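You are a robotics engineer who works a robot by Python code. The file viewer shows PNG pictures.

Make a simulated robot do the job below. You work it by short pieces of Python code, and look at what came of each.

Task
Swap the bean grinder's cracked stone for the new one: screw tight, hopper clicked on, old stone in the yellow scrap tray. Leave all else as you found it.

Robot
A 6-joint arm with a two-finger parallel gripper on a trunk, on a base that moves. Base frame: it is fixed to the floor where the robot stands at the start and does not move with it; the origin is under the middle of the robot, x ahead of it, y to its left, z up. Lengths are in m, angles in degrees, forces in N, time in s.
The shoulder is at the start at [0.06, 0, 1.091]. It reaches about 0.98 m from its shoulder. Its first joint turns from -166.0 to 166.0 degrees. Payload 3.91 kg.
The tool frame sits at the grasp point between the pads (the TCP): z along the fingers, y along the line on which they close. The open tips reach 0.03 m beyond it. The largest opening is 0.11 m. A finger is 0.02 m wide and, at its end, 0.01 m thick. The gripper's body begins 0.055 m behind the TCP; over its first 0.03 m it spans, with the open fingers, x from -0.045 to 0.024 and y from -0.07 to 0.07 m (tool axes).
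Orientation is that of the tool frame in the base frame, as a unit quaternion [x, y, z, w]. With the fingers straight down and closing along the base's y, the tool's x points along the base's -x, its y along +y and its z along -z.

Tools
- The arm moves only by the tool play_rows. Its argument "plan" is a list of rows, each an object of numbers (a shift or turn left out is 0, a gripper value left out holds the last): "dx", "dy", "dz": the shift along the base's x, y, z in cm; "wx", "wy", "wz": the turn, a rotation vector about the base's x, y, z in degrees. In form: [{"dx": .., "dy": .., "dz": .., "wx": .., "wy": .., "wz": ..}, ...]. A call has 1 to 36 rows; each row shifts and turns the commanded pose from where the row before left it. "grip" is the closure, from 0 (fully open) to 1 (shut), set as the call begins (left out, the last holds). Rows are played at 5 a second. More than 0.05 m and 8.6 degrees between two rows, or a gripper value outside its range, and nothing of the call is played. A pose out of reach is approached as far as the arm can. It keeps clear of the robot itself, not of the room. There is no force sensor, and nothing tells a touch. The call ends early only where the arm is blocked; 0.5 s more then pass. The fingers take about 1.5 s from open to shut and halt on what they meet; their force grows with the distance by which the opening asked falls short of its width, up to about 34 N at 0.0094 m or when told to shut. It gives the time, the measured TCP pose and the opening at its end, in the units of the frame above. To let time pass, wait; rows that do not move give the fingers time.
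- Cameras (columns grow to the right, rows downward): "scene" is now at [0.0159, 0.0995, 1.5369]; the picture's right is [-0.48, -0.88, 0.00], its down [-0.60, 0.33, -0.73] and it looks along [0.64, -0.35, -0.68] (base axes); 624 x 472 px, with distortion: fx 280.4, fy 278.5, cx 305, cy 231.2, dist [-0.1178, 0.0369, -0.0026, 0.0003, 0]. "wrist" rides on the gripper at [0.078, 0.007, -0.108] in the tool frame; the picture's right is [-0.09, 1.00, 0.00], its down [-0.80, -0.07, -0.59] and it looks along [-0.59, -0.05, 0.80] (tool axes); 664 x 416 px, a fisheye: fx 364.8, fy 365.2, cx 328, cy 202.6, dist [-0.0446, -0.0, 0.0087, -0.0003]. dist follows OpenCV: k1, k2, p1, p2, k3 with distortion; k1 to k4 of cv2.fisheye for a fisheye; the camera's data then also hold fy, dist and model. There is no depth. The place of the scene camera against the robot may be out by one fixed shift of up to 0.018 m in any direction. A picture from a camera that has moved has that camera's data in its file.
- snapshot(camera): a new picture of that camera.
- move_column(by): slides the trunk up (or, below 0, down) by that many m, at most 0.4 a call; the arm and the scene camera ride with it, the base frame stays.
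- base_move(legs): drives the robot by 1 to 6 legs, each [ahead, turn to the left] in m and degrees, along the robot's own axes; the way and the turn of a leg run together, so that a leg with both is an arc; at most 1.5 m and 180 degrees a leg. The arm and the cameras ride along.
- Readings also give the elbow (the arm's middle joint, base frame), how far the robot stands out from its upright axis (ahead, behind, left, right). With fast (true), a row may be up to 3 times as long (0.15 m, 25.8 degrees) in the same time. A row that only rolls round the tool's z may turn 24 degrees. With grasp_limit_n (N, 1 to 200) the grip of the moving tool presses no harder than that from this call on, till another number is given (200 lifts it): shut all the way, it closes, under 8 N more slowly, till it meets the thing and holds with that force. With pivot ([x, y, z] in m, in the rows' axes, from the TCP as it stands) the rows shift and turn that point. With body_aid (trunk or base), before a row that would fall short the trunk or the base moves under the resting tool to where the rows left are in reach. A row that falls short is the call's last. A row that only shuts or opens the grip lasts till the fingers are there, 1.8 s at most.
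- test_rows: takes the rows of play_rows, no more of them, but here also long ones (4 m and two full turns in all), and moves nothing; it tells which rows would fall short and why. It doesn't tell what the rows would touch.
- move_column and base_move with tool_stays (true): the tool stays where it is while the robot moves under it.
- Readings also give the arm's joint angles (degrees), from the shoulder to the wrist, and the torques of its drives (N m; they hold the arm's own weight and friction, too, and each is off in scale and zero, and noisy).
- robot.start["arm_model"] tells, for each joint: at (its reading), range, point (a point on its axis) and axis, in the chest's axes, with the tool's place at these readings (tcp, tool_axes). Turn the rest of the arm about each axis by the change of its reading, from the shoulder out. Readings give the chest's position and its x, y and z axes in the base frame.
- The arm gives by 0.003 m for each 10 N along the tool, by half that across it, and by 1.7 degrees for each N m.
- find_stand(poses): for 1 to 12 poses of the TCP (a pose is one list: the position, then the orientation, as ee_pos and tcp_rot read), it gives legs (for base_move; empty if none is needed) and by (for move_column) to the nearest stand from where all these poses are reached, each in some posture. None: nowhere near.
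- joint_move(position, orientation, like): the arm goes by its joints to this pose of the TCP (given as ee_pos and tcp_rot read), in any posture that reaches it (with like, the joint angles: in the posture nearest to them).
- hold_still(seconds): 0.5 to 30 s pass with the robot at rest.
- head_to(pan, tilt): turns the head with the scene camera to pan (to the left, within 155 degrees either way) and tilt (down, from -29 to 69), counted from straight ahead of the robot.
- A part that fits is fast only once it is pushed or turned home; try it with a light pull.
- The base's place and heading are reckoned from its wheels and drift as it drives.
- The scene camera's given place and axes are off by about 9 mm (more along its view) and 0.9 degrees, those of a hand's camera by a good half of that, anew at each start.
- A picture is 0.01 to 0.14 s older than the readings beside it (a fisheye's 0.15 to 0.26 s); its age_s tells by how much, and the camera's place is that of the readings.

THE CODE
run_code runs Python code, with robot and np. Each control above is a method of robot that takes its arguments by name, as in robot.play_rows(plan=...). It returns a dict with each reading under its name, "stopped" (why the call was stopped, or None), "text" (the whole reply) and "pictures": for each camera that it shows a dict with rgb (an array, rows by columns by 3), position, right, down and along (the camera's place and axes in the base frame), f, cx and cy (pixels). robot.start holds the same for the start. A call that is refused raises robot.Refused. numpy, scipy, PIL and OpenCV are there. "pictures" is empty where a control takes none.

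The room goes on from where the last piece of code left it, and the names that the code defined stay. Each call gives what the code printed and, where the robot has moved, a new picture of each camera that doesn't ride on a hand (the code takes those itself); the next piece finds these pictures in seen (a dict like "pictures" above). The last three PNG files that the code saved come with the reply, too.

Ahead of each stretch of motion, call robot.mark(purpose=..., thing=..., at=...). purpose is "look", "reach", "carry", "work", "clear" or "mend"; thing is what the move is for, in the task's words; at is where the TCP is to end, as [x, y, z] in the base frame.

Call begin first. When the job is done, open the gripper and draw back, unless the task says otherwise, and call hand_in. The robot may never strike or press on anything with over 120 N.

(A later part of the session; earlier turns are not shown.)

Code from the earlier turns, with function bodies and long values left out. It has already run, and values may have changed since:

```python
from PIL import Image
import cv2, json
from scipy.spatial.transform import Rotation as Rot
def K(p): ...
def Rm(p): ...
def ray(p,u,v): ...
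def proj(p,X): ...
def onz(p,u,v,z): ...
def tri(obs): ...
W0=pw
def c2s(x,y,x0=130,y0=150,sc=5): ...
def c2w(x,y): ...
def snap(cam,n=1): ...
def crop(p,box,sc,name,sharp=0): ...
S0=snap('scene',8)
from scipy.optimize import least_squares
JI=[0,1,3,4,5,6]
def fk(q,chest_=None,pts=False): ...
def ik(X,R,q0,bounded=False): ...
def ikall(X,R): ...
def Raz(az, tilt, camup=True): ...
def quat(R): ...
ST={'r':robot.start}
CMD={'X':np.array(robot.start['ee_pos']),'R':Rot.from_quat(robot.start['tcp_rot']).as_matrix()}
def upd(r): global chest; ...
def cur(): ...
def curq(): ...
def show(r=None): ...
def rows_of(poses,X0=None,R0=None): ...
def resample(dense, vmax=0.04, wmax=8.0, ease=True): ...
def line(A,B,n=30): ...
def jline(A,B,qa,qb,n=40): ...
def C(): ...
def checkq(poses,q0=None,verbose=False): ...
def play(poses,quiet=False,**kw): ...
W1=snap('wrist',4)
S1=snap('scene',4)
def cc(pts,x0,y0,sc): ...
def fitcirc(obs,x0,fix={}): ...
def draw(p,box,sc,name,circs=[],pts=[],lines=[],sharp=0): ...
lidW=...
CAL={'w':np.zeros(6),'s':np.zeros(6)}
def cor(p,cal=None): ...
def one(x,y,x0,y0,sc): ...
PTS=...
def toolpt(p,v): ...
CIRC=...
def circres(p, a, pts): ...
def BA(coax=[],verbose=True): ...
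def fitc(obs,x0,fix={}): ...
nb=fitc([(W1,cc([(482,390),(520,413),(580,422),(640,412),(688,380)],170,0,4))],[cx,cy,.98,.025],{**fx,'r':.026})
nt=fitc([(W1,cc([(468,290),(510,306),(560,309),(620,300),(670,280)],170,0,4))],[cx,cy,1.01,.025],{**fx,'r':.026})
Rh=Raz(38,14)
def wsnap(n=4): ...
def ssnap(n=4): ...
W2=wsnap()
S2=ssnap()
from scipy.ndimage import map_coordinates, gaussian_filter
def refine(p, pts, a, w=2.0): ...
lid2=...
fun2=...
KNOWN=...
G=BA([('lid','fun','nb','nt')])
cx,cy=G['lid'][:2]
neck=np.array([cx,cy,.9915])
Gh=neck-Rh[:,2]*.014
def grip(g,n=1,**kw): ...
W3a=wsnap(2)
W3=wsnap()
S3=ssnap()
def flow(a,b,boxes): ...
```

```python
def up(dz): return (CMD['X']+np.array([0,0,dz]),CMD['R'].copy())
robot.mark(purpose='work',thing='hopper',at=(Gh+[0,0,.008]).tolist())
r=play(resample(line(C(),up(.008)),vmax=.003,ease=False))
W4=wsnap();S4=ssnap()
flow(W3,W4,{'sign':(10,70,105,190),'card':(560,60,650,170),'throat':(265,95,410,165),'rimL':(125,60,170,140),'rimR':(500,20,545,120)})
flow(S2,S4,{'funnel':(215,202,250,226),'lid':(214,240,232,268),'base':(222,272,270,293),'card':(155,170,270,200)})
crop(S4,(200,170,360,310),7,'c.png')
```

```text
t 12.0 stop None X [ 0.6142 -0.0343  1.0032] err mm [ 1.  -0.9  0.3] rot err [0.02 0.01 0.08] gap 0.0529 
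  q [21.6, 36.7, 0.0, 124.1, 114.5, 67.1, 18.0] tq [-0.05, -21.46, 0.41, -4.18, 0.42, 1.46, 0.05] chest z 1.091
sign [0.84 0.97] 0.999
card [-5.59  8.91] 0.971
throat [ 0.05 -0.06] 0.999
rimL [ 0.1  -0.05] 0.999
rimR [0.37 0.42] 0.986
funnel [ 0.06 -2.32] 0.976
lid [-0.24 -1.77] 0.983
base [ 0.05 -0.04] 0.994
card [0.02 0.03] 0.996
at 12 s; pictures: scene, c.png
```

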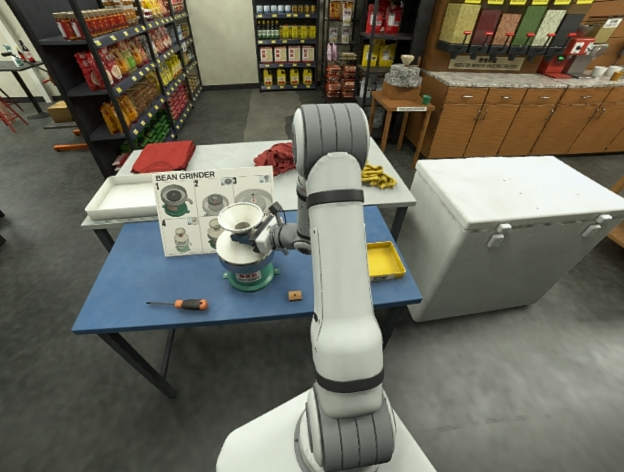

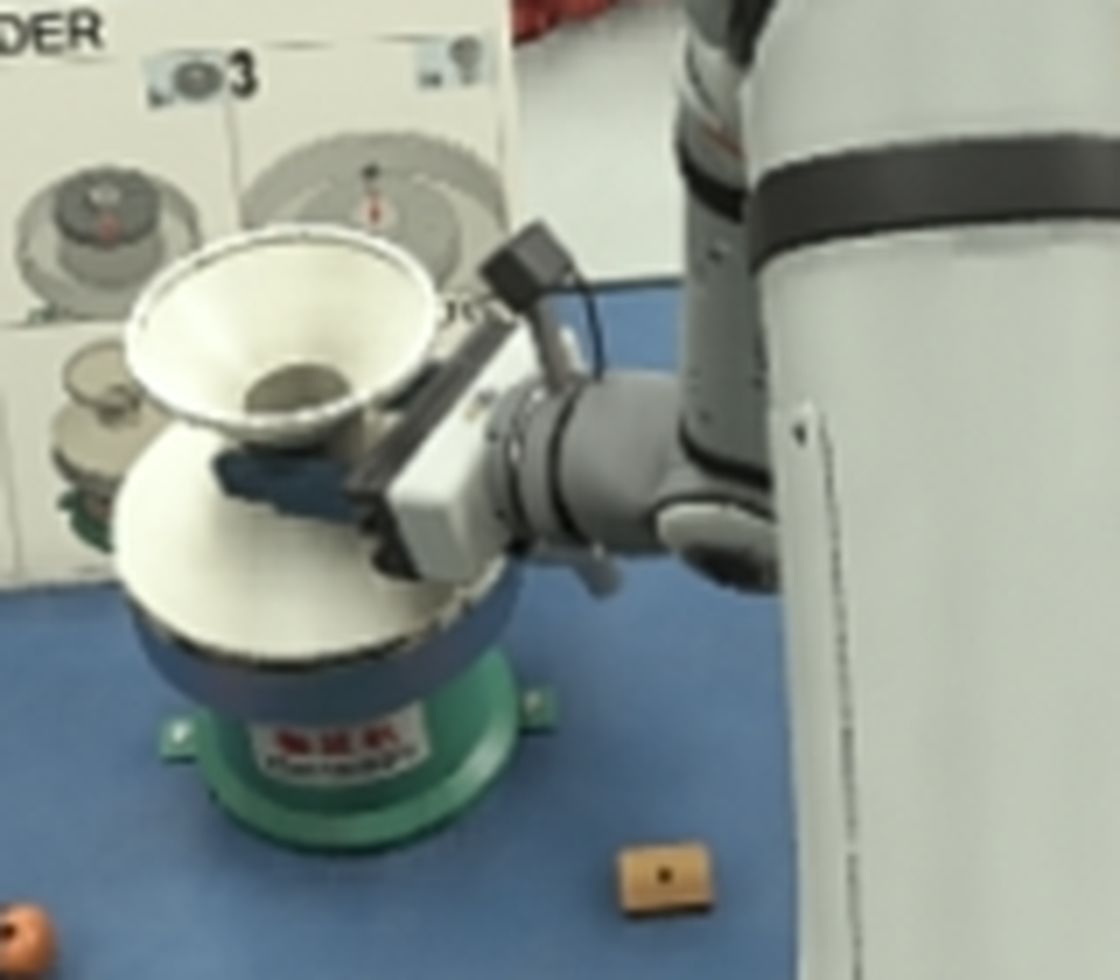

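```python
sp=tri([(cor(S0),*c2s(782,518)),(cor(W1),*c2w(758,478))]);print('spout tip',sp)
nU=np.array([.93,-.367,0]);nU/=np.linalg.norm(nU);nV=np.array([-nU[1],nU[0],0])
uv_=lambda X:(round(float(nU@X),3),round(float(nV@X),3))
print('spout',uv_(sp[0]),'grinder',uv_(neck),'block',uv_(G['block']),'stone',uv_(G['stonehole']))
w0=cor(W0)
for uv in [(513,175),(767,245),(702,420),(471,362)]: print('tray',uv_(onz(w0,*c2w(*uv),.827)))
print('cardBR',uv_(onz(cor(W1),*one(190,928,400,0,4),.797)))
H=nU*.615+nV*-.028; print(H)
for az in (-12,-8,-4):
    R_=Raz(az,14); print(az,ikall(np.array([H[0],H[1],.85])-R_[:,2]*.014,R_),ikall(np.array([H[0],H[1],.87])-R_[:,2]*.11,R_))
```

```text
spout tip (array([ 0.5791, -0.1426,  0.8844]), [np.float64(0.0004628328025678867), np.float64(0.00046283280256779395)])
spout (0.591, 0.08) grinder (0.59, 0.206) block (0.48, 0.065) stone (0.799, -0.045)
tray (0.509, -0.307)
tray (0.509, -0.138)
tray (0.658, -0.132)
tray (0.658, -0.31)
cardBR (0.706, 0.105)
[ 0.5618 -0.2518  0.    ]
-12 [(array([ 35.3,  57.4, 128.2, -22.9, -81.2, 177.7]), False), (array([ 35.3,  57.4, 128.2, 157.1,  81.2,  -2.2]), True)] [(array([ 43. ,  51. , 144. , -30. , -88.9, 172.3]), False), (array([ 43. ,  51. , 144. , 150. ,  88.9,  -7.6]), True)]
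-8 [(array([ 37.4,  57.4, 127.2, -28.9, -80. , 177.7]), False), (array([ 37.4,  57.4, 127.2, 151.1,  80. ,  -2.3]), True)] [(array([ 46.6,  50.7, 142.2, -37.3, -86.2, 172. ]), True), (array([ 46.5,  50.7, 142.2, 142.7,  86.2,  -8. ]), True)]
-4 [(array([ 39.4,  57.4, 126. , -34.9, -78.8, 178. ]), False), (array([ 39.3,  57.4, 126. , 145.1,  78.8,  -2. ]), True)] [(array([ 49.6,  50.4, 140.1, -44.3, -83.4, 172.5]), False), (array([ 49.6,  50.4, 140.1, 135.7,  83.5,  -7.5]), True)]
at 12 s; pictures: none, as the robot has not moved
```

```python
def via(poses,rad=.03,n=24):
    # polyline through poses with rounded corners
    def mix(A,B,u): return (A[0]+(B[0]-A[0])*u,(Rot.from_rotvec(Rot.from_matrix(B[1]@A[1].T).as_rotvec()*u)).as_matrix()@A[1])
    rads=rad if hasattr(rad,'__len__') else [rad]*(len(poses)-2)
    out=[];start=poses[0]
    for i in range(1,len(poses)-1):
        A,Bp,Cn=poses[i-1],poses[i],poses[i+1]
        la=np.linalg.norm(Bp[0]-A[0]);lb=np.linalg.norm(Cn[0]-Bp[0])
        a=mix(Bp,A,min(.5 if i>1 else 1,rads[i-1]/max(la,1e-6)));b=mix(Bp,Cn,min(.5 if i<len(poses)-2 else 1,rads[i-1]/max(lb,1e-6)))
        out+=line(start,a,n)[:-1]
        out+=[mix(mix(a,Bp,u),mix(Bp,b,u),u) for u in np.linspace(0,1,n)][:-1]; start=b
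    return out+line(start,poses[-1],n)
H=nU*.635+nV*-.028; Rd=Raz(-8,14)
def hopTCP(xy,z,R_): return np.array([xy[0],xy[1],z])-R_[:,2]*.014
Bd=(hopTCP(H,.885,Rd),Rd)
P=resample(via([C(),(Gh+[0,0,.075],Rh),(hopTCP(H,1.05,Rd),Rd),Bd],[.04,.05]),vmax=.03)
Q=checkq(P); print(robot.test_rows(plan=rows_of(P))['text'])
robot.mark(purpose='carry',thing='hopper',at=hopTCP(H,.85,Rd).tolist())
r=play(P)
W5=wsnap();S5=ssnap()
flow(W3,W5,{'throat':(265,95,410,165)})
crop(S5,(200,170,400,320),6,'c.png',.5); crop(W5,(0,0,664,416),2,'a.png'); crop(S5,(212,220,292,295),14,'b.png',.5)
```

```text
n 17 joint margin 12.7 ik err 0.0 max step [2.2 4.5 1.7 4.9 3.2 3.1] end [ 36.6  52.1 126.7 151.3  74.9   0.6]
every row is in reach
t 15.8 stop None X [ 0.5666 -0.2578  0.8876] err mm [-0.3 -0.6 -0.8] rot err [ 0.22 -0.1  -0.11] gap 0.0529 
  q [36.7, 52.3, 0.0, 126.4, 151.2, 74.9, 0.9] tq [-0.83, -24.45, 0.32, -2.07, 0.12, 1.39, 0.07] chest z 1.091
throat [ 0.11 -0.38] 0.987
at 16 s; pictures: scene, c.png, a.png, b.png
```

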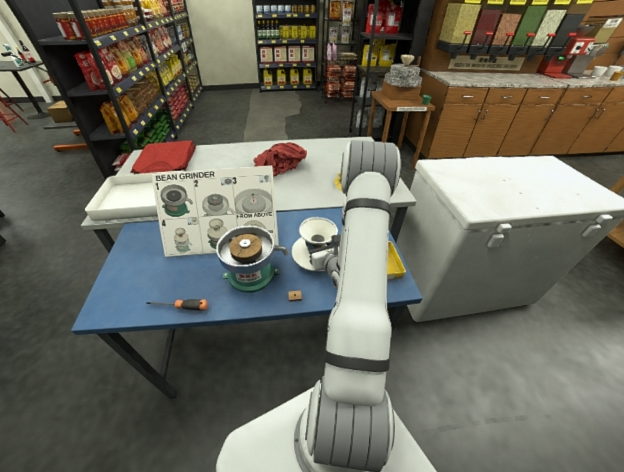

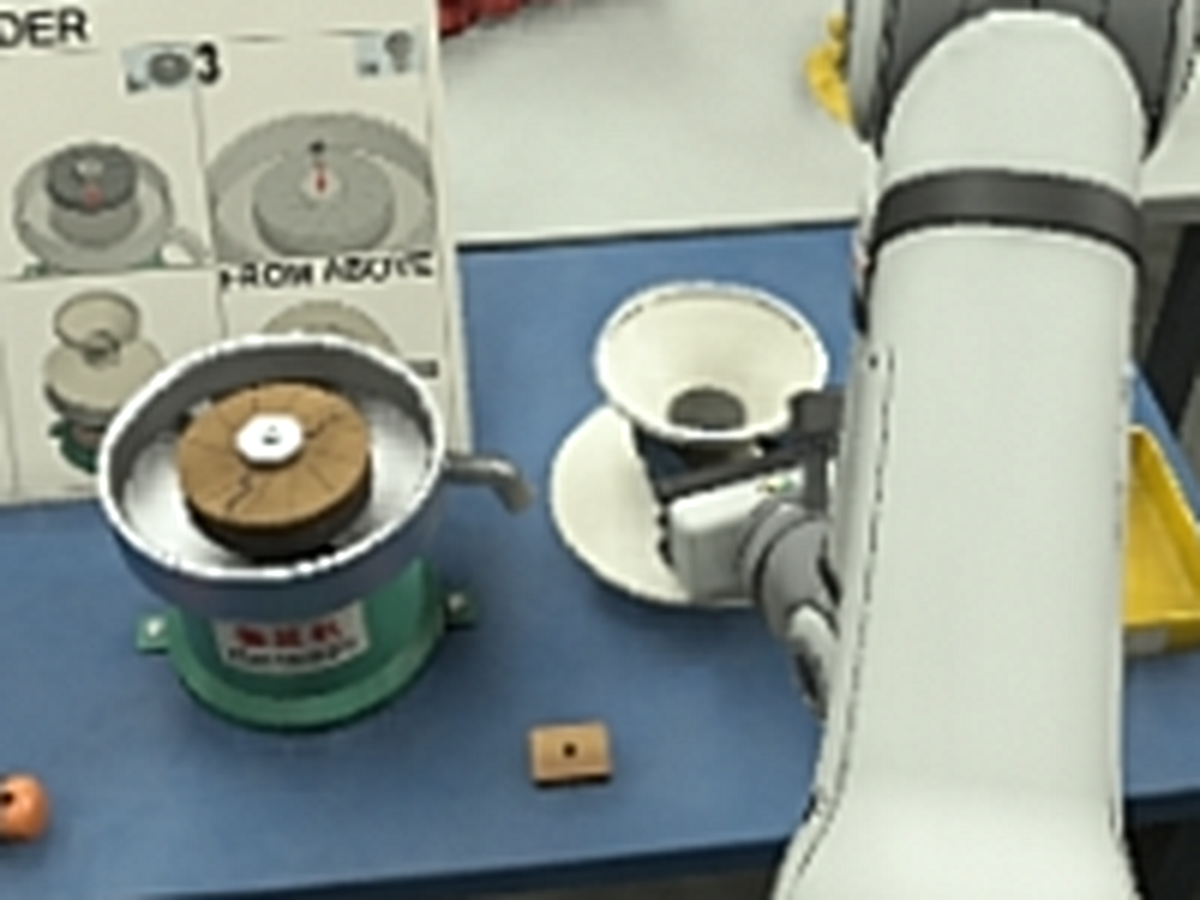

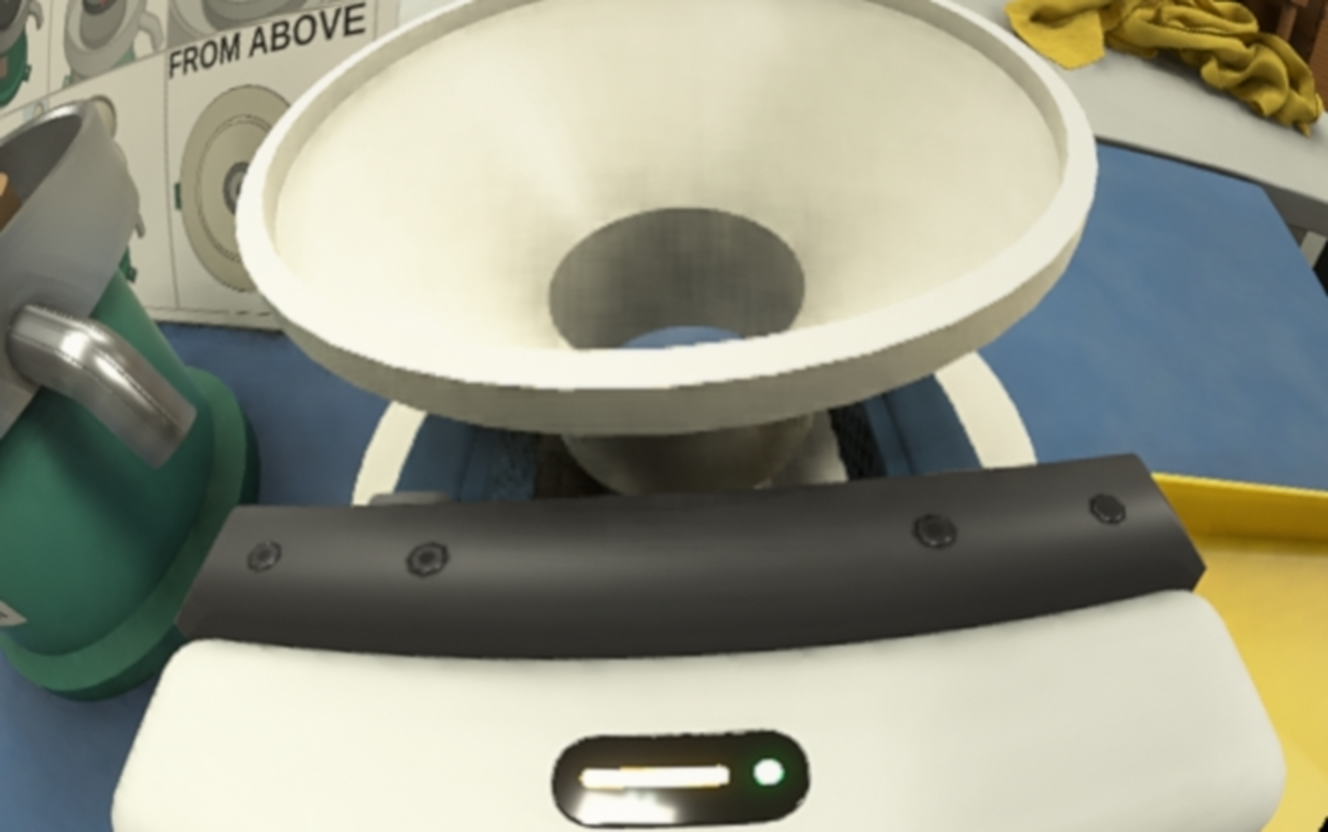

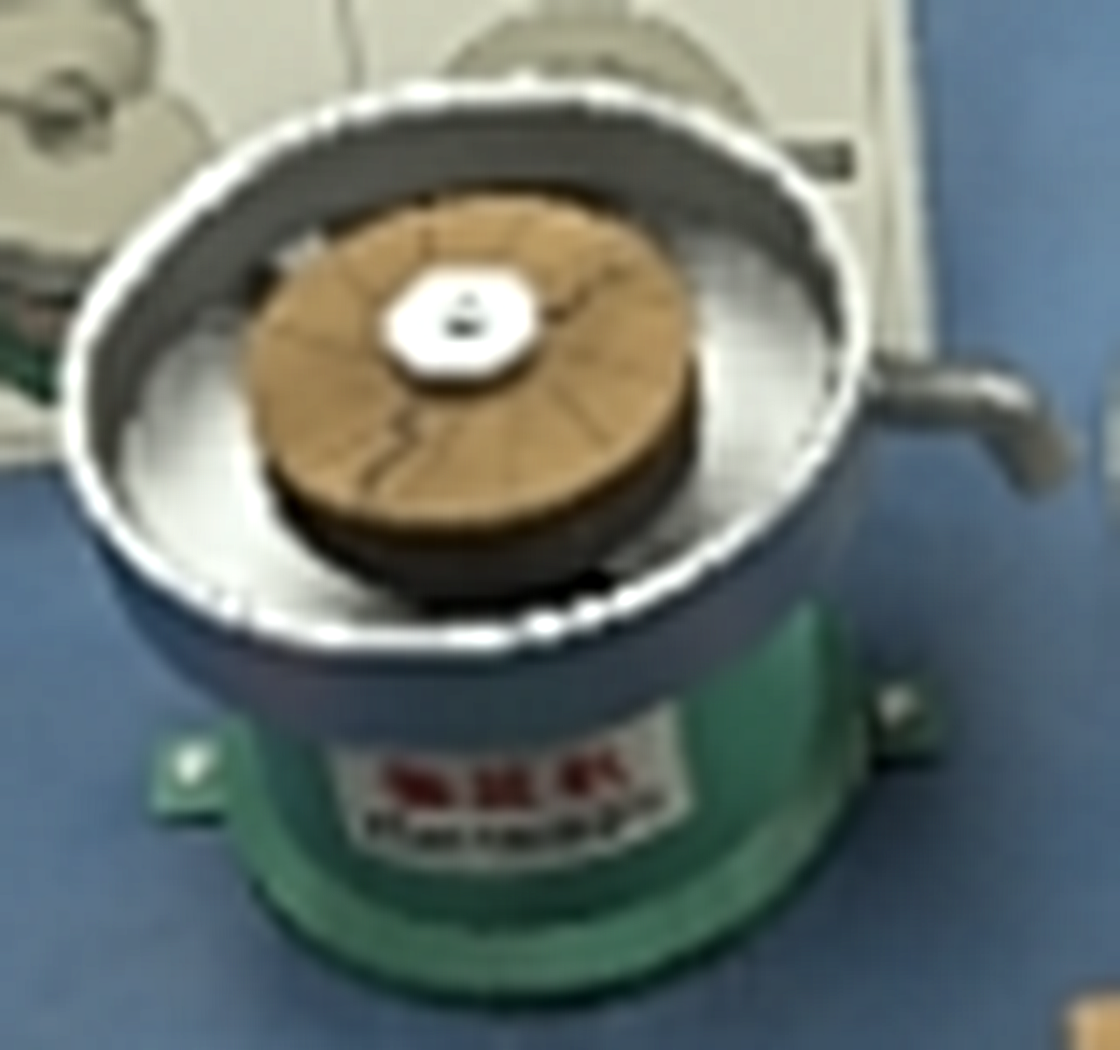

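```python
def tq(): return np.array(ST['r']['joint torques'])[JI]
r=play(resample(line(C(),up(-.027)),vmax=.01))
t0=tq()
for i in range(7):
    r=play([up(-.003)])
    if tq()[1]-t0[1]>2.0 or r['stopped']: print('touch');break
W6=wsnap();S6=ssnap()
flow(W3,W6,{'throat':(265,95,410,165)})
crop(S6,(270,200,370,300),10,'c.png',.5)
```

```text
t 17.1 stop None X [ 0.5669 -0.2562  0.8598] err mm [-0.   1.  -1.6] rot err [ 0.22 -0.17 -0.12] gap 0.0529 
  q [36.5, 56.4, 0.0, 124.5, 151.7, 76.9, -0.2] tq [-0.51, -24.52, 0.36, -1.89, -0.02, 1.36, 0.12] chest z 1.091
t 17.8 stop None X [ 0.5668 -0.2584  0.8585] err mm [-0.1 -1.2  0.1] rot err [ 0.15 -0.09 -0.02] gap 0.0529 
  q [36.6, 56.8, 0.0, 124.4, 151.6, 77.1, -0.4] tq [-0.28, -23.89, 0.33, -2.04, -0.1, 1.37, 0.11] chest z 1.091
t 18.3 stop None X [ 0.566  -0.2563  0.8562] err mm [-0.9  0.9  0.8] rot err [-0.01 -0.08 -0.  ] gap 0.0529 
  q [36.5, 57.2, 0.0, 124.2, 151.7, 77.3, -0.7] tq [-0.14, -21.53, 0.29, -1.05, 0.16, 0.09, 0.1] chest z 1.0911
touch
throat [ 0.14 -0.24] 0.989
at 18 s; pictures: scene, c.png
```

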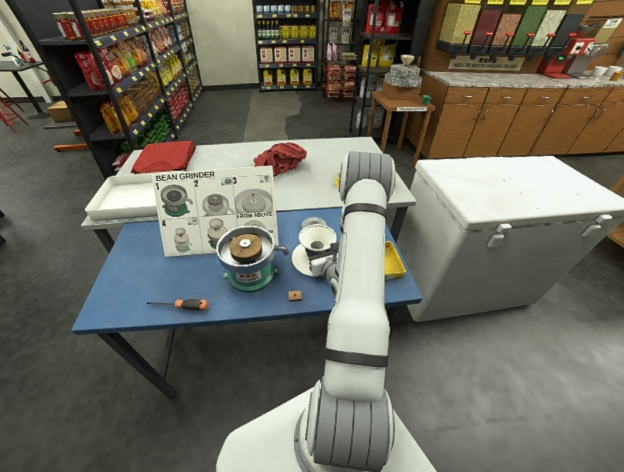

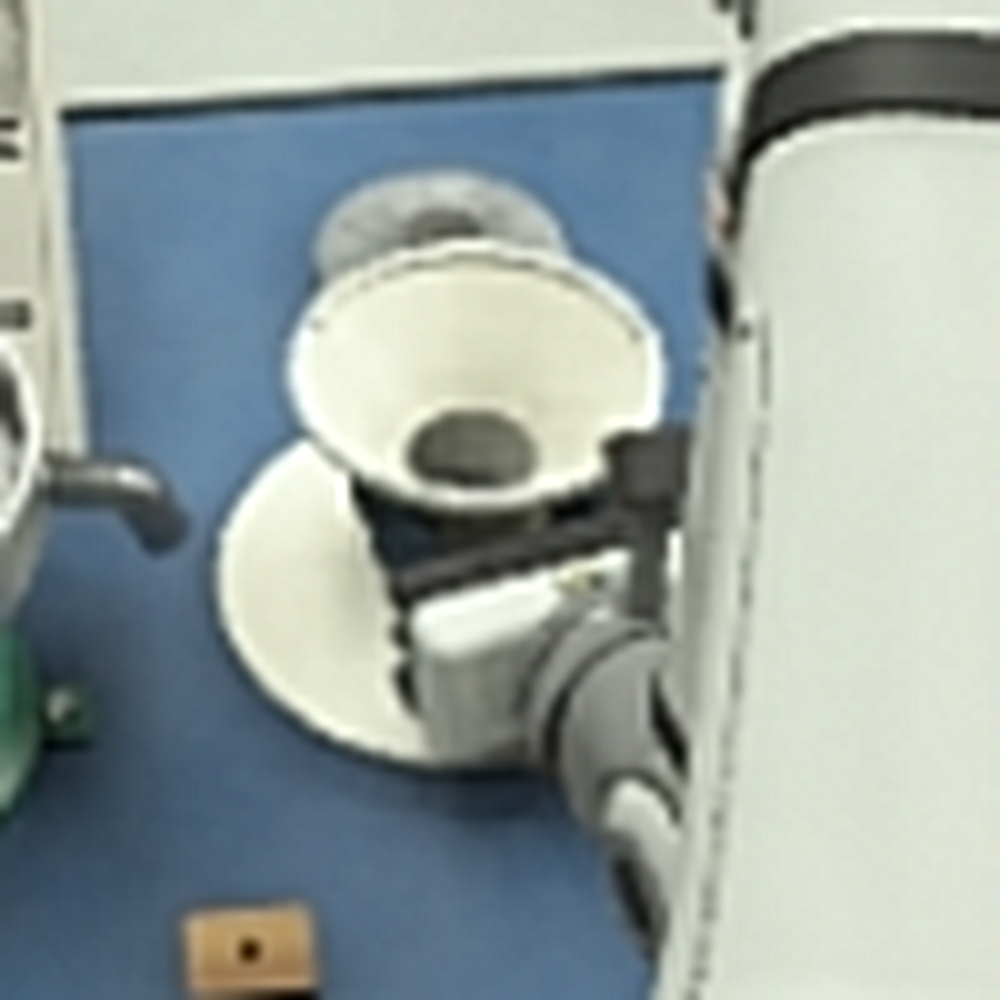

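```python
HOPDOWN=C()
robot.mark(purpose='clear',thing='hopper',at=(CMD['X']-Rd[:,2]*.075).tolist())
grip(0.15)
W7=wsnap(2)
flow(W3a,W7,{'throat':(265,95,410,165),'rimL':(125,60,170,140),'rimR':(500,20,545,120)})
sdaz=np.degrees(np.arctan2(*(G['sdtip']-G['sdhole'])[1::-1])); print(sdaz)
s5=cor(S5)
for z in (.945,.95,.955): print(onz(s5,*one(462,318,212,220,14),z))
for t in (45,):
    R_=Raz(sdaz,t,False); print(ikall(np.array([.5636,.1587,.83]),R_))
for az in (0,30,60,90,120,150,180):
    for t in (90,75):
        R_=Raz(az,t,False); print(az,t,[q for q in ikall(np.array([.60,-.025,1.03]),R_) if q[0][4]>0])
```

```text
t 19.3 stop None X [ 0.5657 -0.2577  0.8551] err mm [-1.2 -0.5 -0.3] rot err [-0.03 -0.08 -0.16] gap 0.093 
  q [36.5, 57.3, 0.0, 124.1, 151.8, 77.4, -0.7] tq [-0.38, -23.63, 0.36, -1.37, -0.01, 1.12, 0.08] chest z 1.091
throat [-0.14 -4.02] 0.981
rimL [-3.46 -3.73] 0.953
rimR [ 2.42 -4.84] 0.872
58.832094783893886
[ 0.6306 -0.0266  0.945 ]
[ 0.6256 -0.0255  0.95  ]
[ 0.6205 -0.0245  0.955 ]
[(array([  -4.7,   47.9,  121.2,  115.5,   39.4, -166.1]), True), (array([ -4.7,  47.9, 121.2, -64.5, -39.4,  13.9]), True)]
0 90 [(array([ 2.6, 27.9, 99. , -0. , 53.1, -2.6]), True)]
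0 75 [(array([  2.9,  22.2, 109.8,   1.4,  33.1,  -3.9]), True)]
30 90 [(array([  2.6,  27.9,  99. ,  -0. ,  53.1, -32.6]), True)]
30 75 [(array([  5.9,  23.2, 108.1,  14.5,  37.4, -46.6]), True)]
60 90 [(array([  2.6,  27.9,  99. ,  -0. ,  53.1, -62.6]), True)]
60 75 [(array([  7.8,  25.8, 103.8,  19.4,  46.3, -80.8]), True)]
90 90 [(array([  2.6,  27.9,  99. ,  -0. ,  53.1, -92.6]), True)]
90 75 [(array([   8.2,   29.1,   98.3,   18. ,   56.2, -108.7]), True)]
120 90 [(array([   2.6,   27.9,   99. ,   -0. ,   53.1, -122.6]), True)]
120 75 [(array([   7.1,   32.2,   92.8,   13.2,   64.7, -133.8]), True)]
150 90 [(array([   2.6,   27.9,   99. ,   -0. ,   53.1, -152.6]), True)]
150 75 [(array([   5. ,   34.4,   89. ,    6.7,   70.4, -158. ]), True)]
180 90 [(array([  2.6,  27.9,  99. ,  -0. ,  53.1, 177.4]), False)]
180 75 [(array([  2.4,  35.1,  87.7,  -0.7,  72.2, 177.9]), False)]
at 19 s; pictures: scene
```

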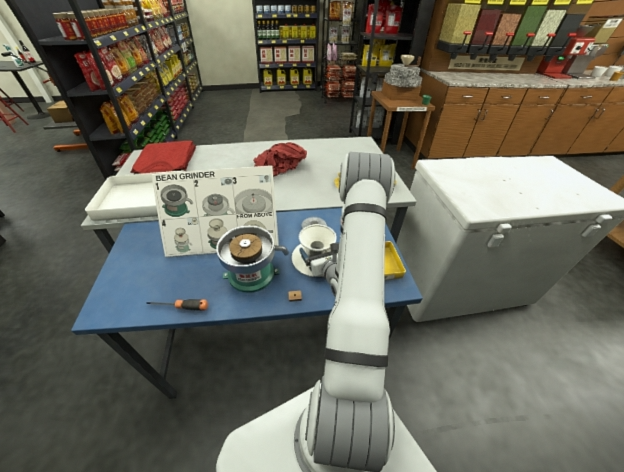

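```python
Rl=Raz(45,52); L1=(np.array([.612,-.037,1.005]),Rl)
back=CMD['X']-Rd[:,2]*.085
P=resample(via([C(),(back,Rd),(back+[0.01,0.02,.15],Raz(5,28)),L1],[.03,.07]),vmax=.035)
Q=checkq(P); print(robot.test_rows(plan=rows_of(P))['text'])
for X,R in P[:8]: print(X)
robot.mark(purpose='reach',thing='screwdriver',at=[.575,.175,.83])
r=play(P)
W8=wsnap(6);S8=ssnap()
crop(W8,(0,0,664,416),2,'a.png')
u=proj(cor(W8),[cx,cy,.951])[0];print(u); u=np.round(u).astype(int)
crop(W8,(u[0]-50,u[1]-45,u[0]+50,u[1]+45),10,'b.png')
crop(S8,(190,150,350,300),7,'c.png')
```

```text
n 15 joint margin 7.3 ik err 0.0 max step [ 4.3  7.6  4.8 10.5  8.4  9.3] end [ 15.3  27.1 113.8  64.1  36.5  67.1]
every row is in reach
[ 0.5559 -0.2557  0.8582]
[ 0.5354 -0.2528  0.8633]
[ 0.5043 -0.2483  0.8723]
[ 0.4873 -0.2429  0.898 ]
[ 0.4889 -0.2385  0.9304]
[ 0.4911 -0.2341  0.9628]
[ 0.4969 -0.2239  0.9933]
[ 0.5095 -0.203   1.0141]
t 22.8 stop None X [ 0.6128 -0.0372  1.0044] err mm [ 0.8 -0.2 -0.6] rot err [-0.2   0.03 -0.05] gap 0.093 
  q [15.2, 27.3, 0.0, 113.4, 63.5, 36.4, 67.6] tq [0.02, -20.6, 0.32, -5.96, 0.47, 0.19, 0.05] chest z 1.091
[341.2966 159.1321]
at 23 s; pictures: scene, a.png, b.png, c.png
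```

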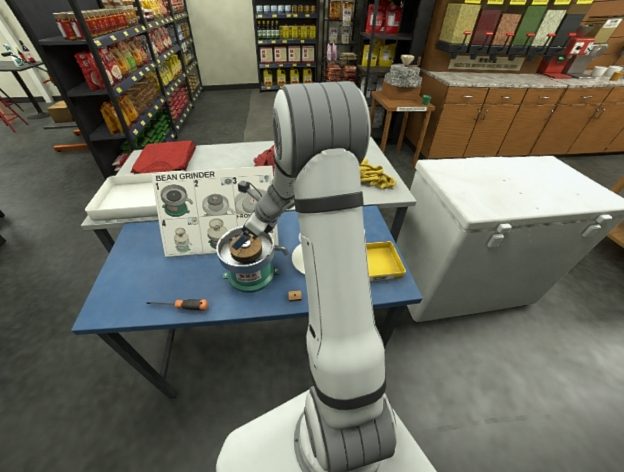

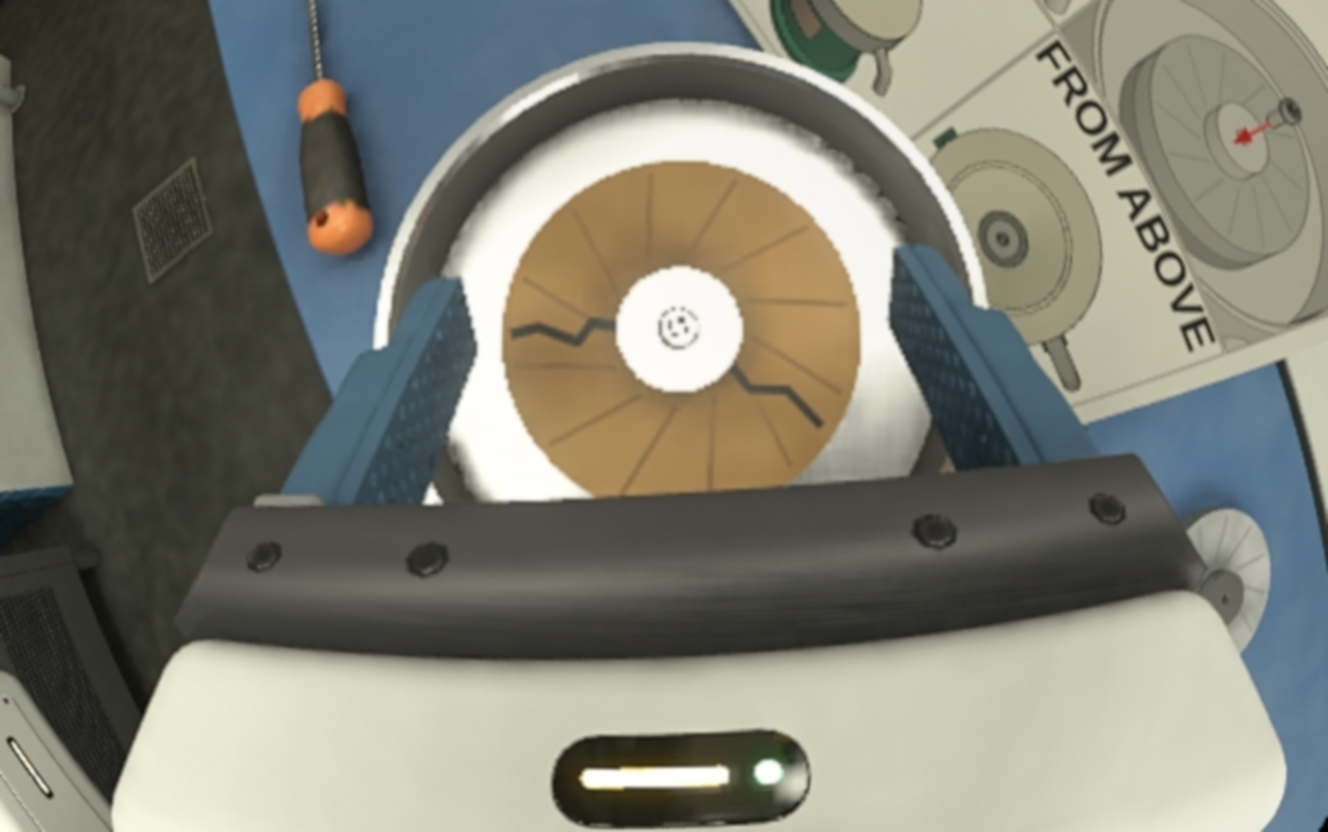

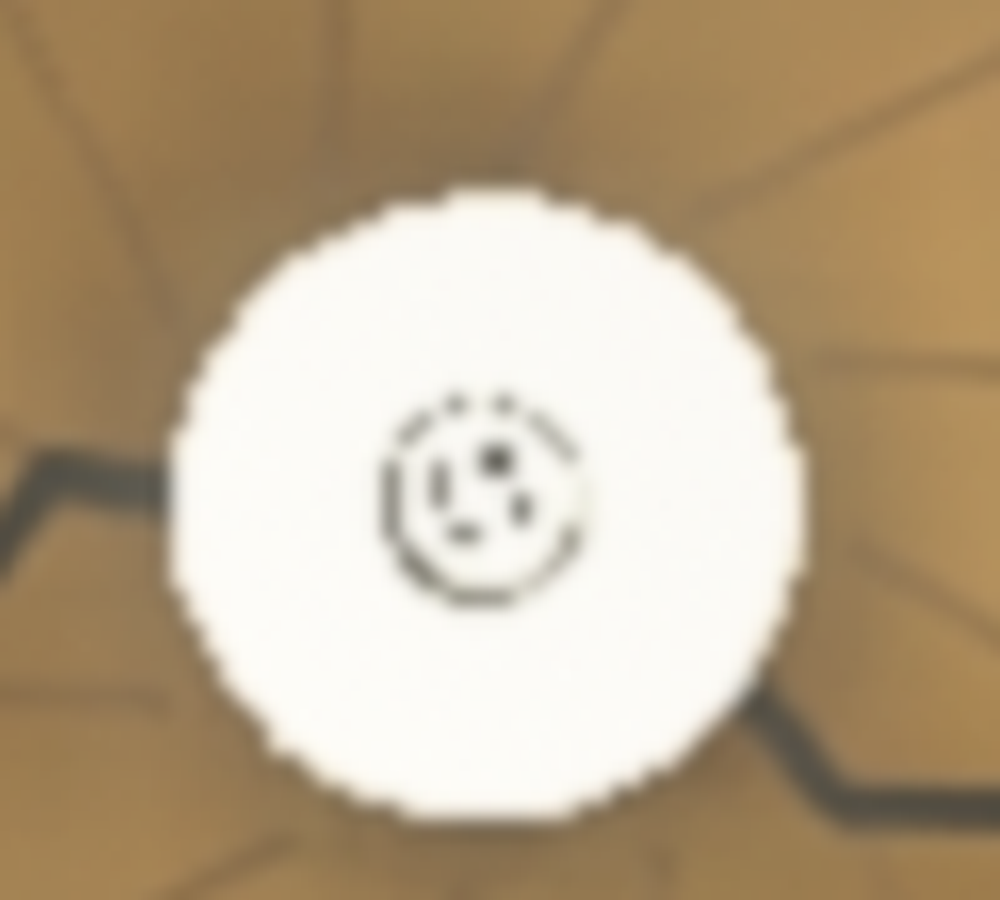

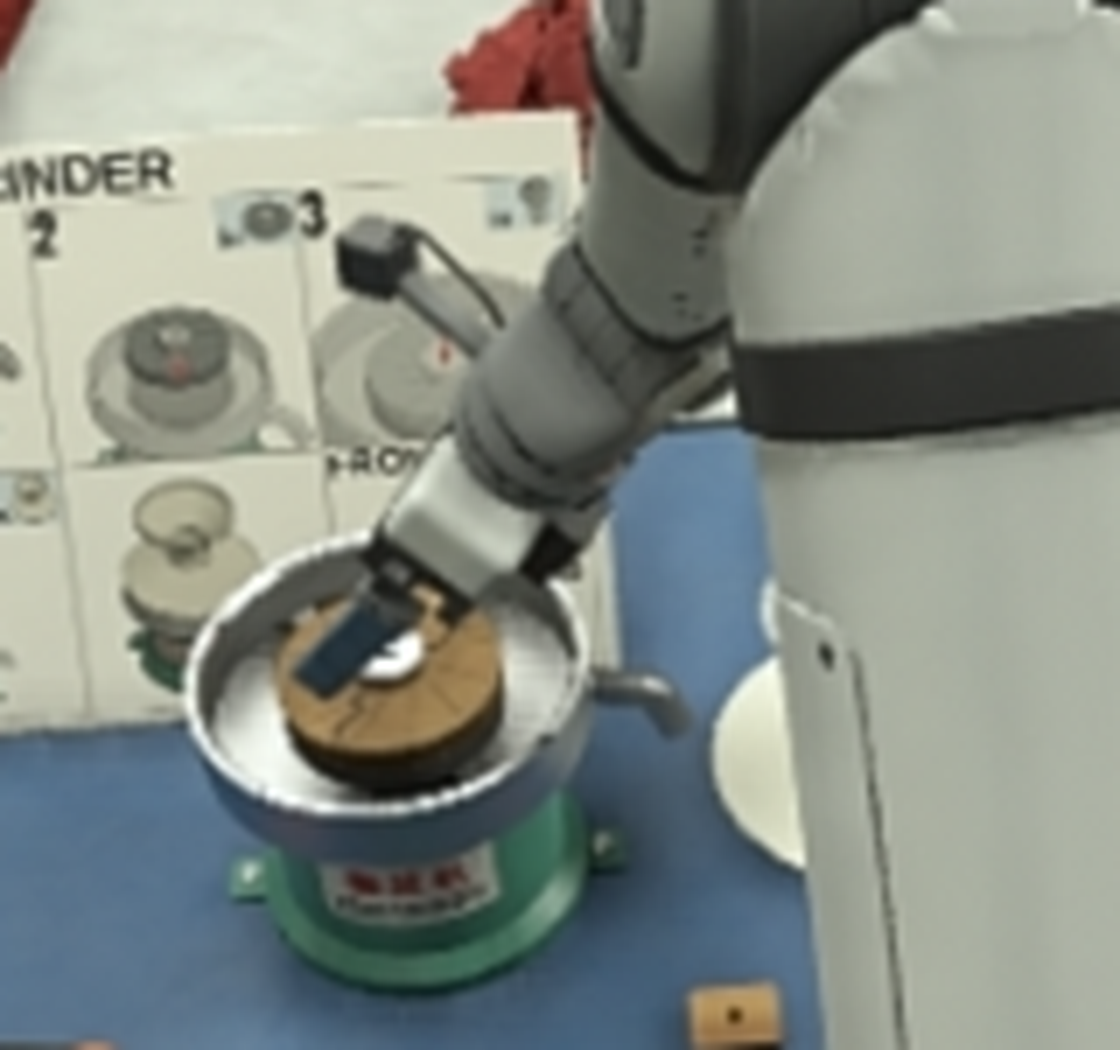

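```python
def autocirc(p,a,degs,w=3.0):
    q=cor(p); th=np.radians(degs); uv=proj(q,np.c_[a[0]+a[3]*np.cos(th),a[1]+a[3]*np.sin(th),np.full(len(th),a[2])]); return refine(p,[tuple(u) for u in uv],a,w)
h8=cc([(168,500),(488,186),(806,510),(490,824),(262,285),(712,280),(712,735),(262,728)],291,114,10)
hub=fitc([(W8,h8)],[cx,cy,.95,.016],{'z':.949})[0]
st8=[c2w(*a) for a in [(503,340),(530,245),(600,178),(680,160),(770,185),(835,245),(860,340),(845,415),(805,470),(520,420),(560,470)]]
sto=fitc([(W8,st8)],[cx,cy,.937,.048],{'z':.937})[0]
rim8=[c2w(*a) for a in [(374,320),(395,215),(450,135),(540,72),(670,42),(780,58),(880,110),(950,190),(983,270)]]
rim=fitc([(W8,rim8)],[cx,cy,.944,.088],{'z':.944})[0]
print(hub,sto,rim)
h8=autocirc(W8,hub,np.arange(0,360,24),1.5); st8=refine(W8,st8,sto,1.5); rim8=refine(W8,rim8,rim,1.5)
st5=refine(S5,cc([(245,370),(290,265),(400,205),(520,195),(630,230),(690,320),(660,430),(560,505),(420,525),(300,485)],212,220,14),sto,1.)
rim5=cc([(65,390),(130,235),(300,118),(500,80),(700,110),(830,220),(868,330),(820,470),(690,590),(450,650),(250,625),(110,520)],212,220,14)
CIRC['hub']=(hub,[(W8,h8),(S5,cc([(385,325),(460,268),(538,320),(460,380)],212,220,14))])
CIRC['sto']=(sto,[(W8,st8),(S5,st5)]); CIRC['rim']=(rim,[(W8,rim8),(S5,rim5)])
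PTS['sdhole'].append((W8,c2w(322,218)));PTS['cscrew'].append((W8,c2w(1289,111)));PTS['ca3'].append((W8,c2w(1243,137)));PTS['stonehole'].append((W8,c2w(1224,600)))
PTS['ctop']=[(W8,c2w(1003,239)),(W1,one(128,597,400,0,4))]
def cor(p,cal=None,d=None):
    cal=cal or CAL; c=cal['w' if p['model']=='fisheye' else 's'].copy(); R=Rm(p); q=dict(p)
    c=c+(p.get('d',0) if d is None else d)
    q['position']=np.array(p['position'])+R@c[:3]; R2=R@Rot.from_rotvec(c[3:]).as_matrix()
    q['right'],q['down'],q['along']=R2.T; return q
TIPS=[([.01,-.0552,.03],(213.3,140.0)),([-.01,-.0552,.03],(221.9,176.6)),([.01,.0552,.03],(464.6,122.6)),([-.01,.0552,.03],(460.6,160.5))]
KNOWN=KNOWN[4:]
def BA(coax=[],verbose=True):
    pn=list(PTS);cn=list(CIRC)
    ws={id(p):p for n in pn for p,_ in PTS[n] if p['model']=='fisheye'}; ws.update({id(p):p for n in cn for p,_ in CIRC[n][1] if p['model']=='fisheye'}); wi=list(ws)
    x0=np.r_[CAL['w'],CAL['s'],np.concatenate([tri([(cor(p),*uv) for p,uv in PTS[n]])[0] for n in pn]),np.concatenate([CIRC[n][0] for n in cn]),np.concatenate([ws[i].get('d',np.zeros(6)) for i in wi])]
    k0=len(x0)-6*len(wi)
    def f(x,det=False):
        cal={'w':x[:6],'s':x[6:12]}; D={}; cache={}; dd=x[k0:].reshape(-1,6)
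        def cp(p):
            if id(p) not in cache: cache[id(p)]=cor(p,cal,dd[wi.index(id(p))] if id(p) in ws else 0)
            return cache[id(p)]
        D['prior']=np.r_[x[:3]/.004,x[3:6]/np.radians(.4),x[6:9]/.012,x[9:12]/np.radians(.7),(dd/np.r_[[.0007]*3,[np.radians(.1)]*3]).ravel()]
        k=12
        for n in pn:
            D[n]=np.concatenate([(proj(cp(p),x[k:k+3])[0]-uv)/.6 for p,uv in PTS[n]]);k+=3
        cs={}
        for n in cn:
            cs[n]=x[k:k+4];D[n]=np.concatenate([circres(cp(p),x[k:k+4],pts)/.8 for p,pts in CIRC[n][1]]);k+=4
        D['known']=np.concatenate([(proj(cp(p),X)[0]-uv)/s for p,X,uv,s in KNOWN])
        w=cor(W1,cal,0); D['tips']=np.concatenate([(proj(w,toolpt(W1,v))[0]-uv)/1. for v,uv in TIPS])
        for g in coax:
            D['coax'+g[0]]=np.concatenate([(cs[g[0]][:2]-cs[n][:2])/.0003 for n in g[1:]])
        return D if det else np.concatenate(list(D.values()))
    s=least_squares(f,x0,x_scale=.01,loss='soft_l1',f_scale=1.5,max_nfev=25); x=s.x
    CAL['w'],CAL['s']=x[:6],x[6:12]; D=f(x,True); sd=np.sqrt(np.diag(np.linalg.inv(s.jac.T@s.jac)))
    for j,i in enumerate(wi): ws[i]['d']=x[k0+6*j:k0+6*j+6]
    print('w',x[:3]*1000,np.degrees(x[3:6]),'sd',sd[:3]*1000,np.degrees(sd[3:6])); print('s',x[6:9]*1000,np.degrees(x[9:12]))
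    k=12;out={}
    for n in pn:
        out[n]=x[k:k+3]
        if verbose: print(n,x[k:k+3],'sd',np.round(sd[k:k+3]*1000,1),np.round(D[n],1))
        k+=3
    for n in cn:
        out[n]=x[k:k+4]; CIRC[n]=(x[k:k+4],CIRC[n][1]); print(n,x[k:k+4],'sd',np.round(sd[k:k+4]*1000,1),'rms',round(np.sqrt(np.mean(D[n]**2)),2));k+=4
    print('known',np.round(D['known'],1),'tips',np.round(D['tips'],1)); return out
COAX=[('lid','fun','nb','nt','hub','sto','rim')]
G=BA(COAX)
crop(W8,(120,0,220,140),8,'a.png')
X,R,Pj=fk(curq(),pts=True); print(X,Pj)
```

```text
[ 0.6215 -0.0257  0.949   0.0167] [ 0.6215 -0.0258  0.937   0.0508] [ 0.6201 -0.0259  0.944   0.0896]
w [-4.3993  3.1583  1.5066] [-0.2945 -0.3427 -0.4307] sd [0.4499 0.4639 0.6966] [0.131  0.1035 0.1379]
s [ -2.3757 -14.0963 -18.1173] [ 0.0373  0.4378 -0.3795]
block [ 0.4697 -0.1167  0.8094] sd [2.  1.6 3.1] [-0.2 -0.3 -0.  -0.2]
sdtip [0.6601 0.3171 0.8046] sd [2.  3.4 2.5] [ 0.2  0.2  0.  -0.5  0.  -0.7  0.2  0.1]
sdhole [0.5607 0.1544 0.8318] sd [1.1 1.7 1.9] [ 0.5 -0.2 -0.3 -0.3 -0.2 -0.3]
cardTR [ 0.826  -0.2158  1.0637] sd [4.6 1.2 1.5] [-0.   0.1  0.  -0. ]
c3 [ 0.8537 -0.0821  1.0275] sd [3.9 1.7 1.7] [-0.   0.1  0.  -0. ]
cscrew [ 0.8079 -0.1267  0.9818] sd [1.8 0.8 1.1] [-0.2 -0.1 -0.2 -0.3 -0.1  0.5  0.3 -0.1]
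ca3 [ 0.7986 -0.1233  0.9626] sd [1.7 0.8 1.2] [ 0.1  0.6  0.4  0.2 -0.2 -0.5 -0.1  0.1]
ca2 [0.8496 0.0013 0.9635] sd [3.6 2.1 2. ] [ 0.  -0.1 -0.   0. ]
trayFL [ 0.4233 -0.3146  0.8283] sd [2.7 1.1 5.4] [0.9 1.9 0.1 0.6]
stonehole [ 0.7265 -0.3351  0.8248] sd [2.1 2.3 2.7] [-0.3  0.1  0.  -0.6  0.2  0. ]
tFL [0.6627 0.5291 0.804 ] sd [11.1 39.1 17.7] [ 0.2  0.2 -0.2 -0.2]
ctop [ 0.7473 -0.0927  0.8606] sd [1.5 0.8 1.8] [-0.3  0.1  0.4 -0.2]
lid [ 0.6216 -0.0267  0.9489  0.0878] sd [0.8 0.7 0.9 0.4] rms 1.13
fun [ 0.6215 -0.0266  1.0507  0.0619] sd [0.8 0.7 0.8 0.4] rms 0.72
nb [ 0.6217 -0.0268  0.9773  0.0269] sd [0.8 0.7 1.1 0.5] rms 0.6
nt [ 0.6215 -0.0266  1.0085  0.0288] sd [0.8 0.7 1.2 1.1] rms 0.67
hub [ 0.6216 -0.0266  0.9527  0.0162] sd [0.8 0.7 2.4 0.2] rms 0.32
sto [ 0.6216 -0.0267  0.9424  0.0494] sd [0.8 0.7 1.7 0.5] rms 0.57
rim [ 0.6214 -0.0266  0.9455  0.0879] sd [0.8 0.7 1.5 0.7] rms 0.7
known [ 0.1  0.2  0.1  0.4  0.4 -1.1  0.1  0.8 -0.3 -1.1  1.4  0.7] tips [-0.5 -1.1  1.   0.1 -0.3 -0.6 -0.5  0.9]
[ 0.6138 -0.0377  1.0049] [array([ 0.0611, -0.0004,  0.9312]), array([ 0.0611, -0.0004,  1.0912]), array([ 0.2705, -0.0573,  1.4293]), array([ 0.3711, -0.0846,  1.3616]), array([ 0.5249, -0.1264,  1.1669]), array([ 0.5553, -0.0961,  1.1116])]
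at 23 s; pictures: a.png
```

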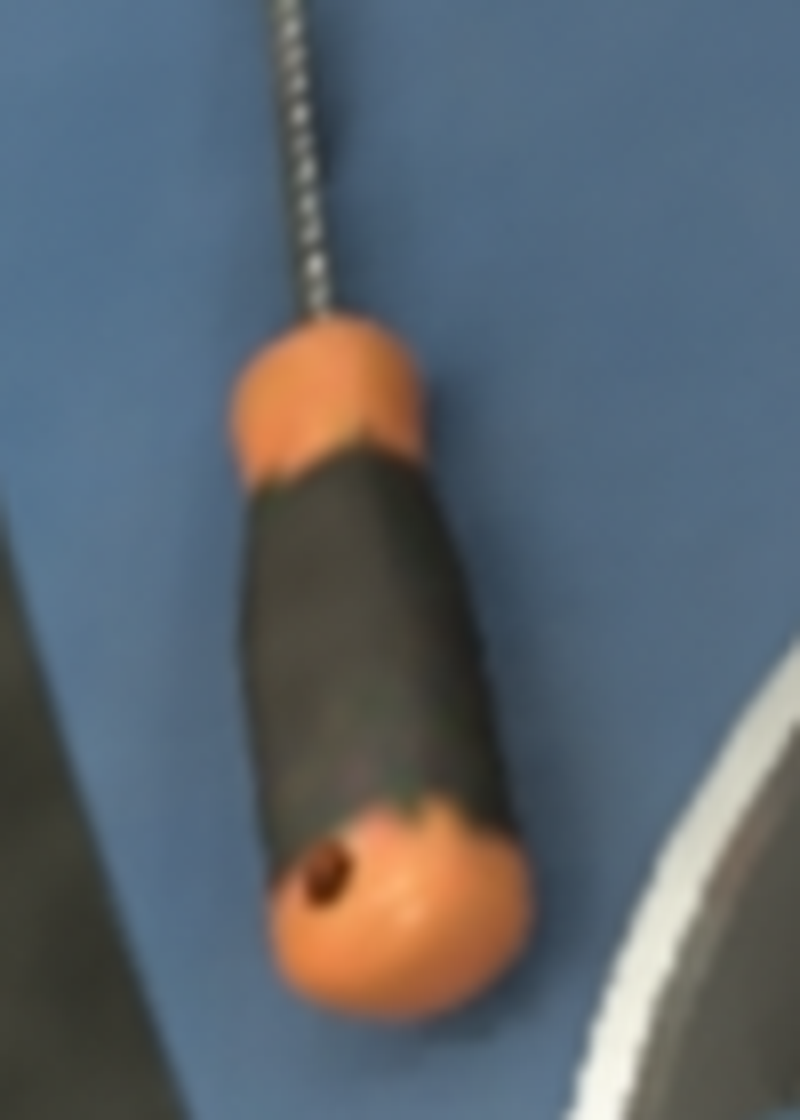

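```python
w8=cor(W8);s0=cor(S0);w0=cor(W0);w1=cor(W1)
bulb=tri([(w8,*one(402,905,120,0,8)),(s0,*one(543,197,135,280,8)),(w0,*one(672,487,480,90,5))]);print('bulb',bulb)
col=tri([(w8,*one(330,410,120,0,8)),(s0,*one(350,190,135,280,8)),(w0,*one(746,568,480,90,5)),(w1,*one(196,556,170,0,4))]);print('collar',col)
print('tip',G['sdtip'])
a=G['sdtip']-bulb[0];print(np.linalg.norm(a),np.degrees(np.arctan2(a[1],a[0])),np.degrees(np.arcsin(a[2]/np.linalg.norm(a))))
def pd(p,uv,X): 
    o,d=ray(p,*uv); return np.linalg.norm(np.cross(X-o,d))
print('bulb r',[pd(w8,one(*u,120,0,8),bulb[0]) for u in [(272,930),(533,880),(400,1022)]],'collar r',[pd(w8,one(*u,120,0,8),col[0]) for u in [(232,420),(426,400)]])
# wrist housing size from the earlier picture
q3=np.array([21.3,37.8,123.7,115.1,67.4,17.1]);X,R,Pj=fk(q3,pts=True); fa=Pj[4]-Pj[3];ax=np.cross(fa,R[:,2]);ax/=np.linalg.norm(ax)
draw(cor(S3),(240,190,340,290),10,'a.png',pts=[Pj[4]+ax*s for s in (-.06,-.04,0,.04,.06)],lines=[(Pj[4],X),(Pj[4],Pj[3])]);print(ax)
X,R,Pj=fk(curq(),pts=True); fa=Pj[4]-Pj[3];ax=np.cross(fa,R[:,2]);ax/=np.linalg.norm(ax)
draw(cor(S8),(230,130,330,260),8,'b.png',pts=[Pj[4]+ax*s for s in (-.06,-.04,0,.04,.06)],lines=[(Pj[4],X),(Pj[4],Pj[3])]);print(ax)
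```

```text
bulb (array([0.5624, 0.1527, 0.8163]), [np.float64(0.0007416196269993257), np.float64(0.0015882179653608612), np.float64(0.0009528669001885111)])
collar (array([0.6036, 0.2198, 0.8167]), [np.float64(0.00309158848200101), np.float64(0.002180824206304911), np.float64(0.0019813140838178473), np.float64(0.002223294797271637)])
tip [0.6601 0.3171 0.8046]
0.19160866706113414 59.27042087677912 -3.518851635093455
bulb r [np.float64(0.017357064103673298), np.float64(0.01750259363833179), np.float64(0.015676853735628188)] collar r [np.float64(0.012559598455640187), np.float64(0.015616362073078796)]
[ 0.646  -0.7072  0.2875]
[0.7852 0.249  0.567 ]
at 23 s; pictures: a.png, b.png
```

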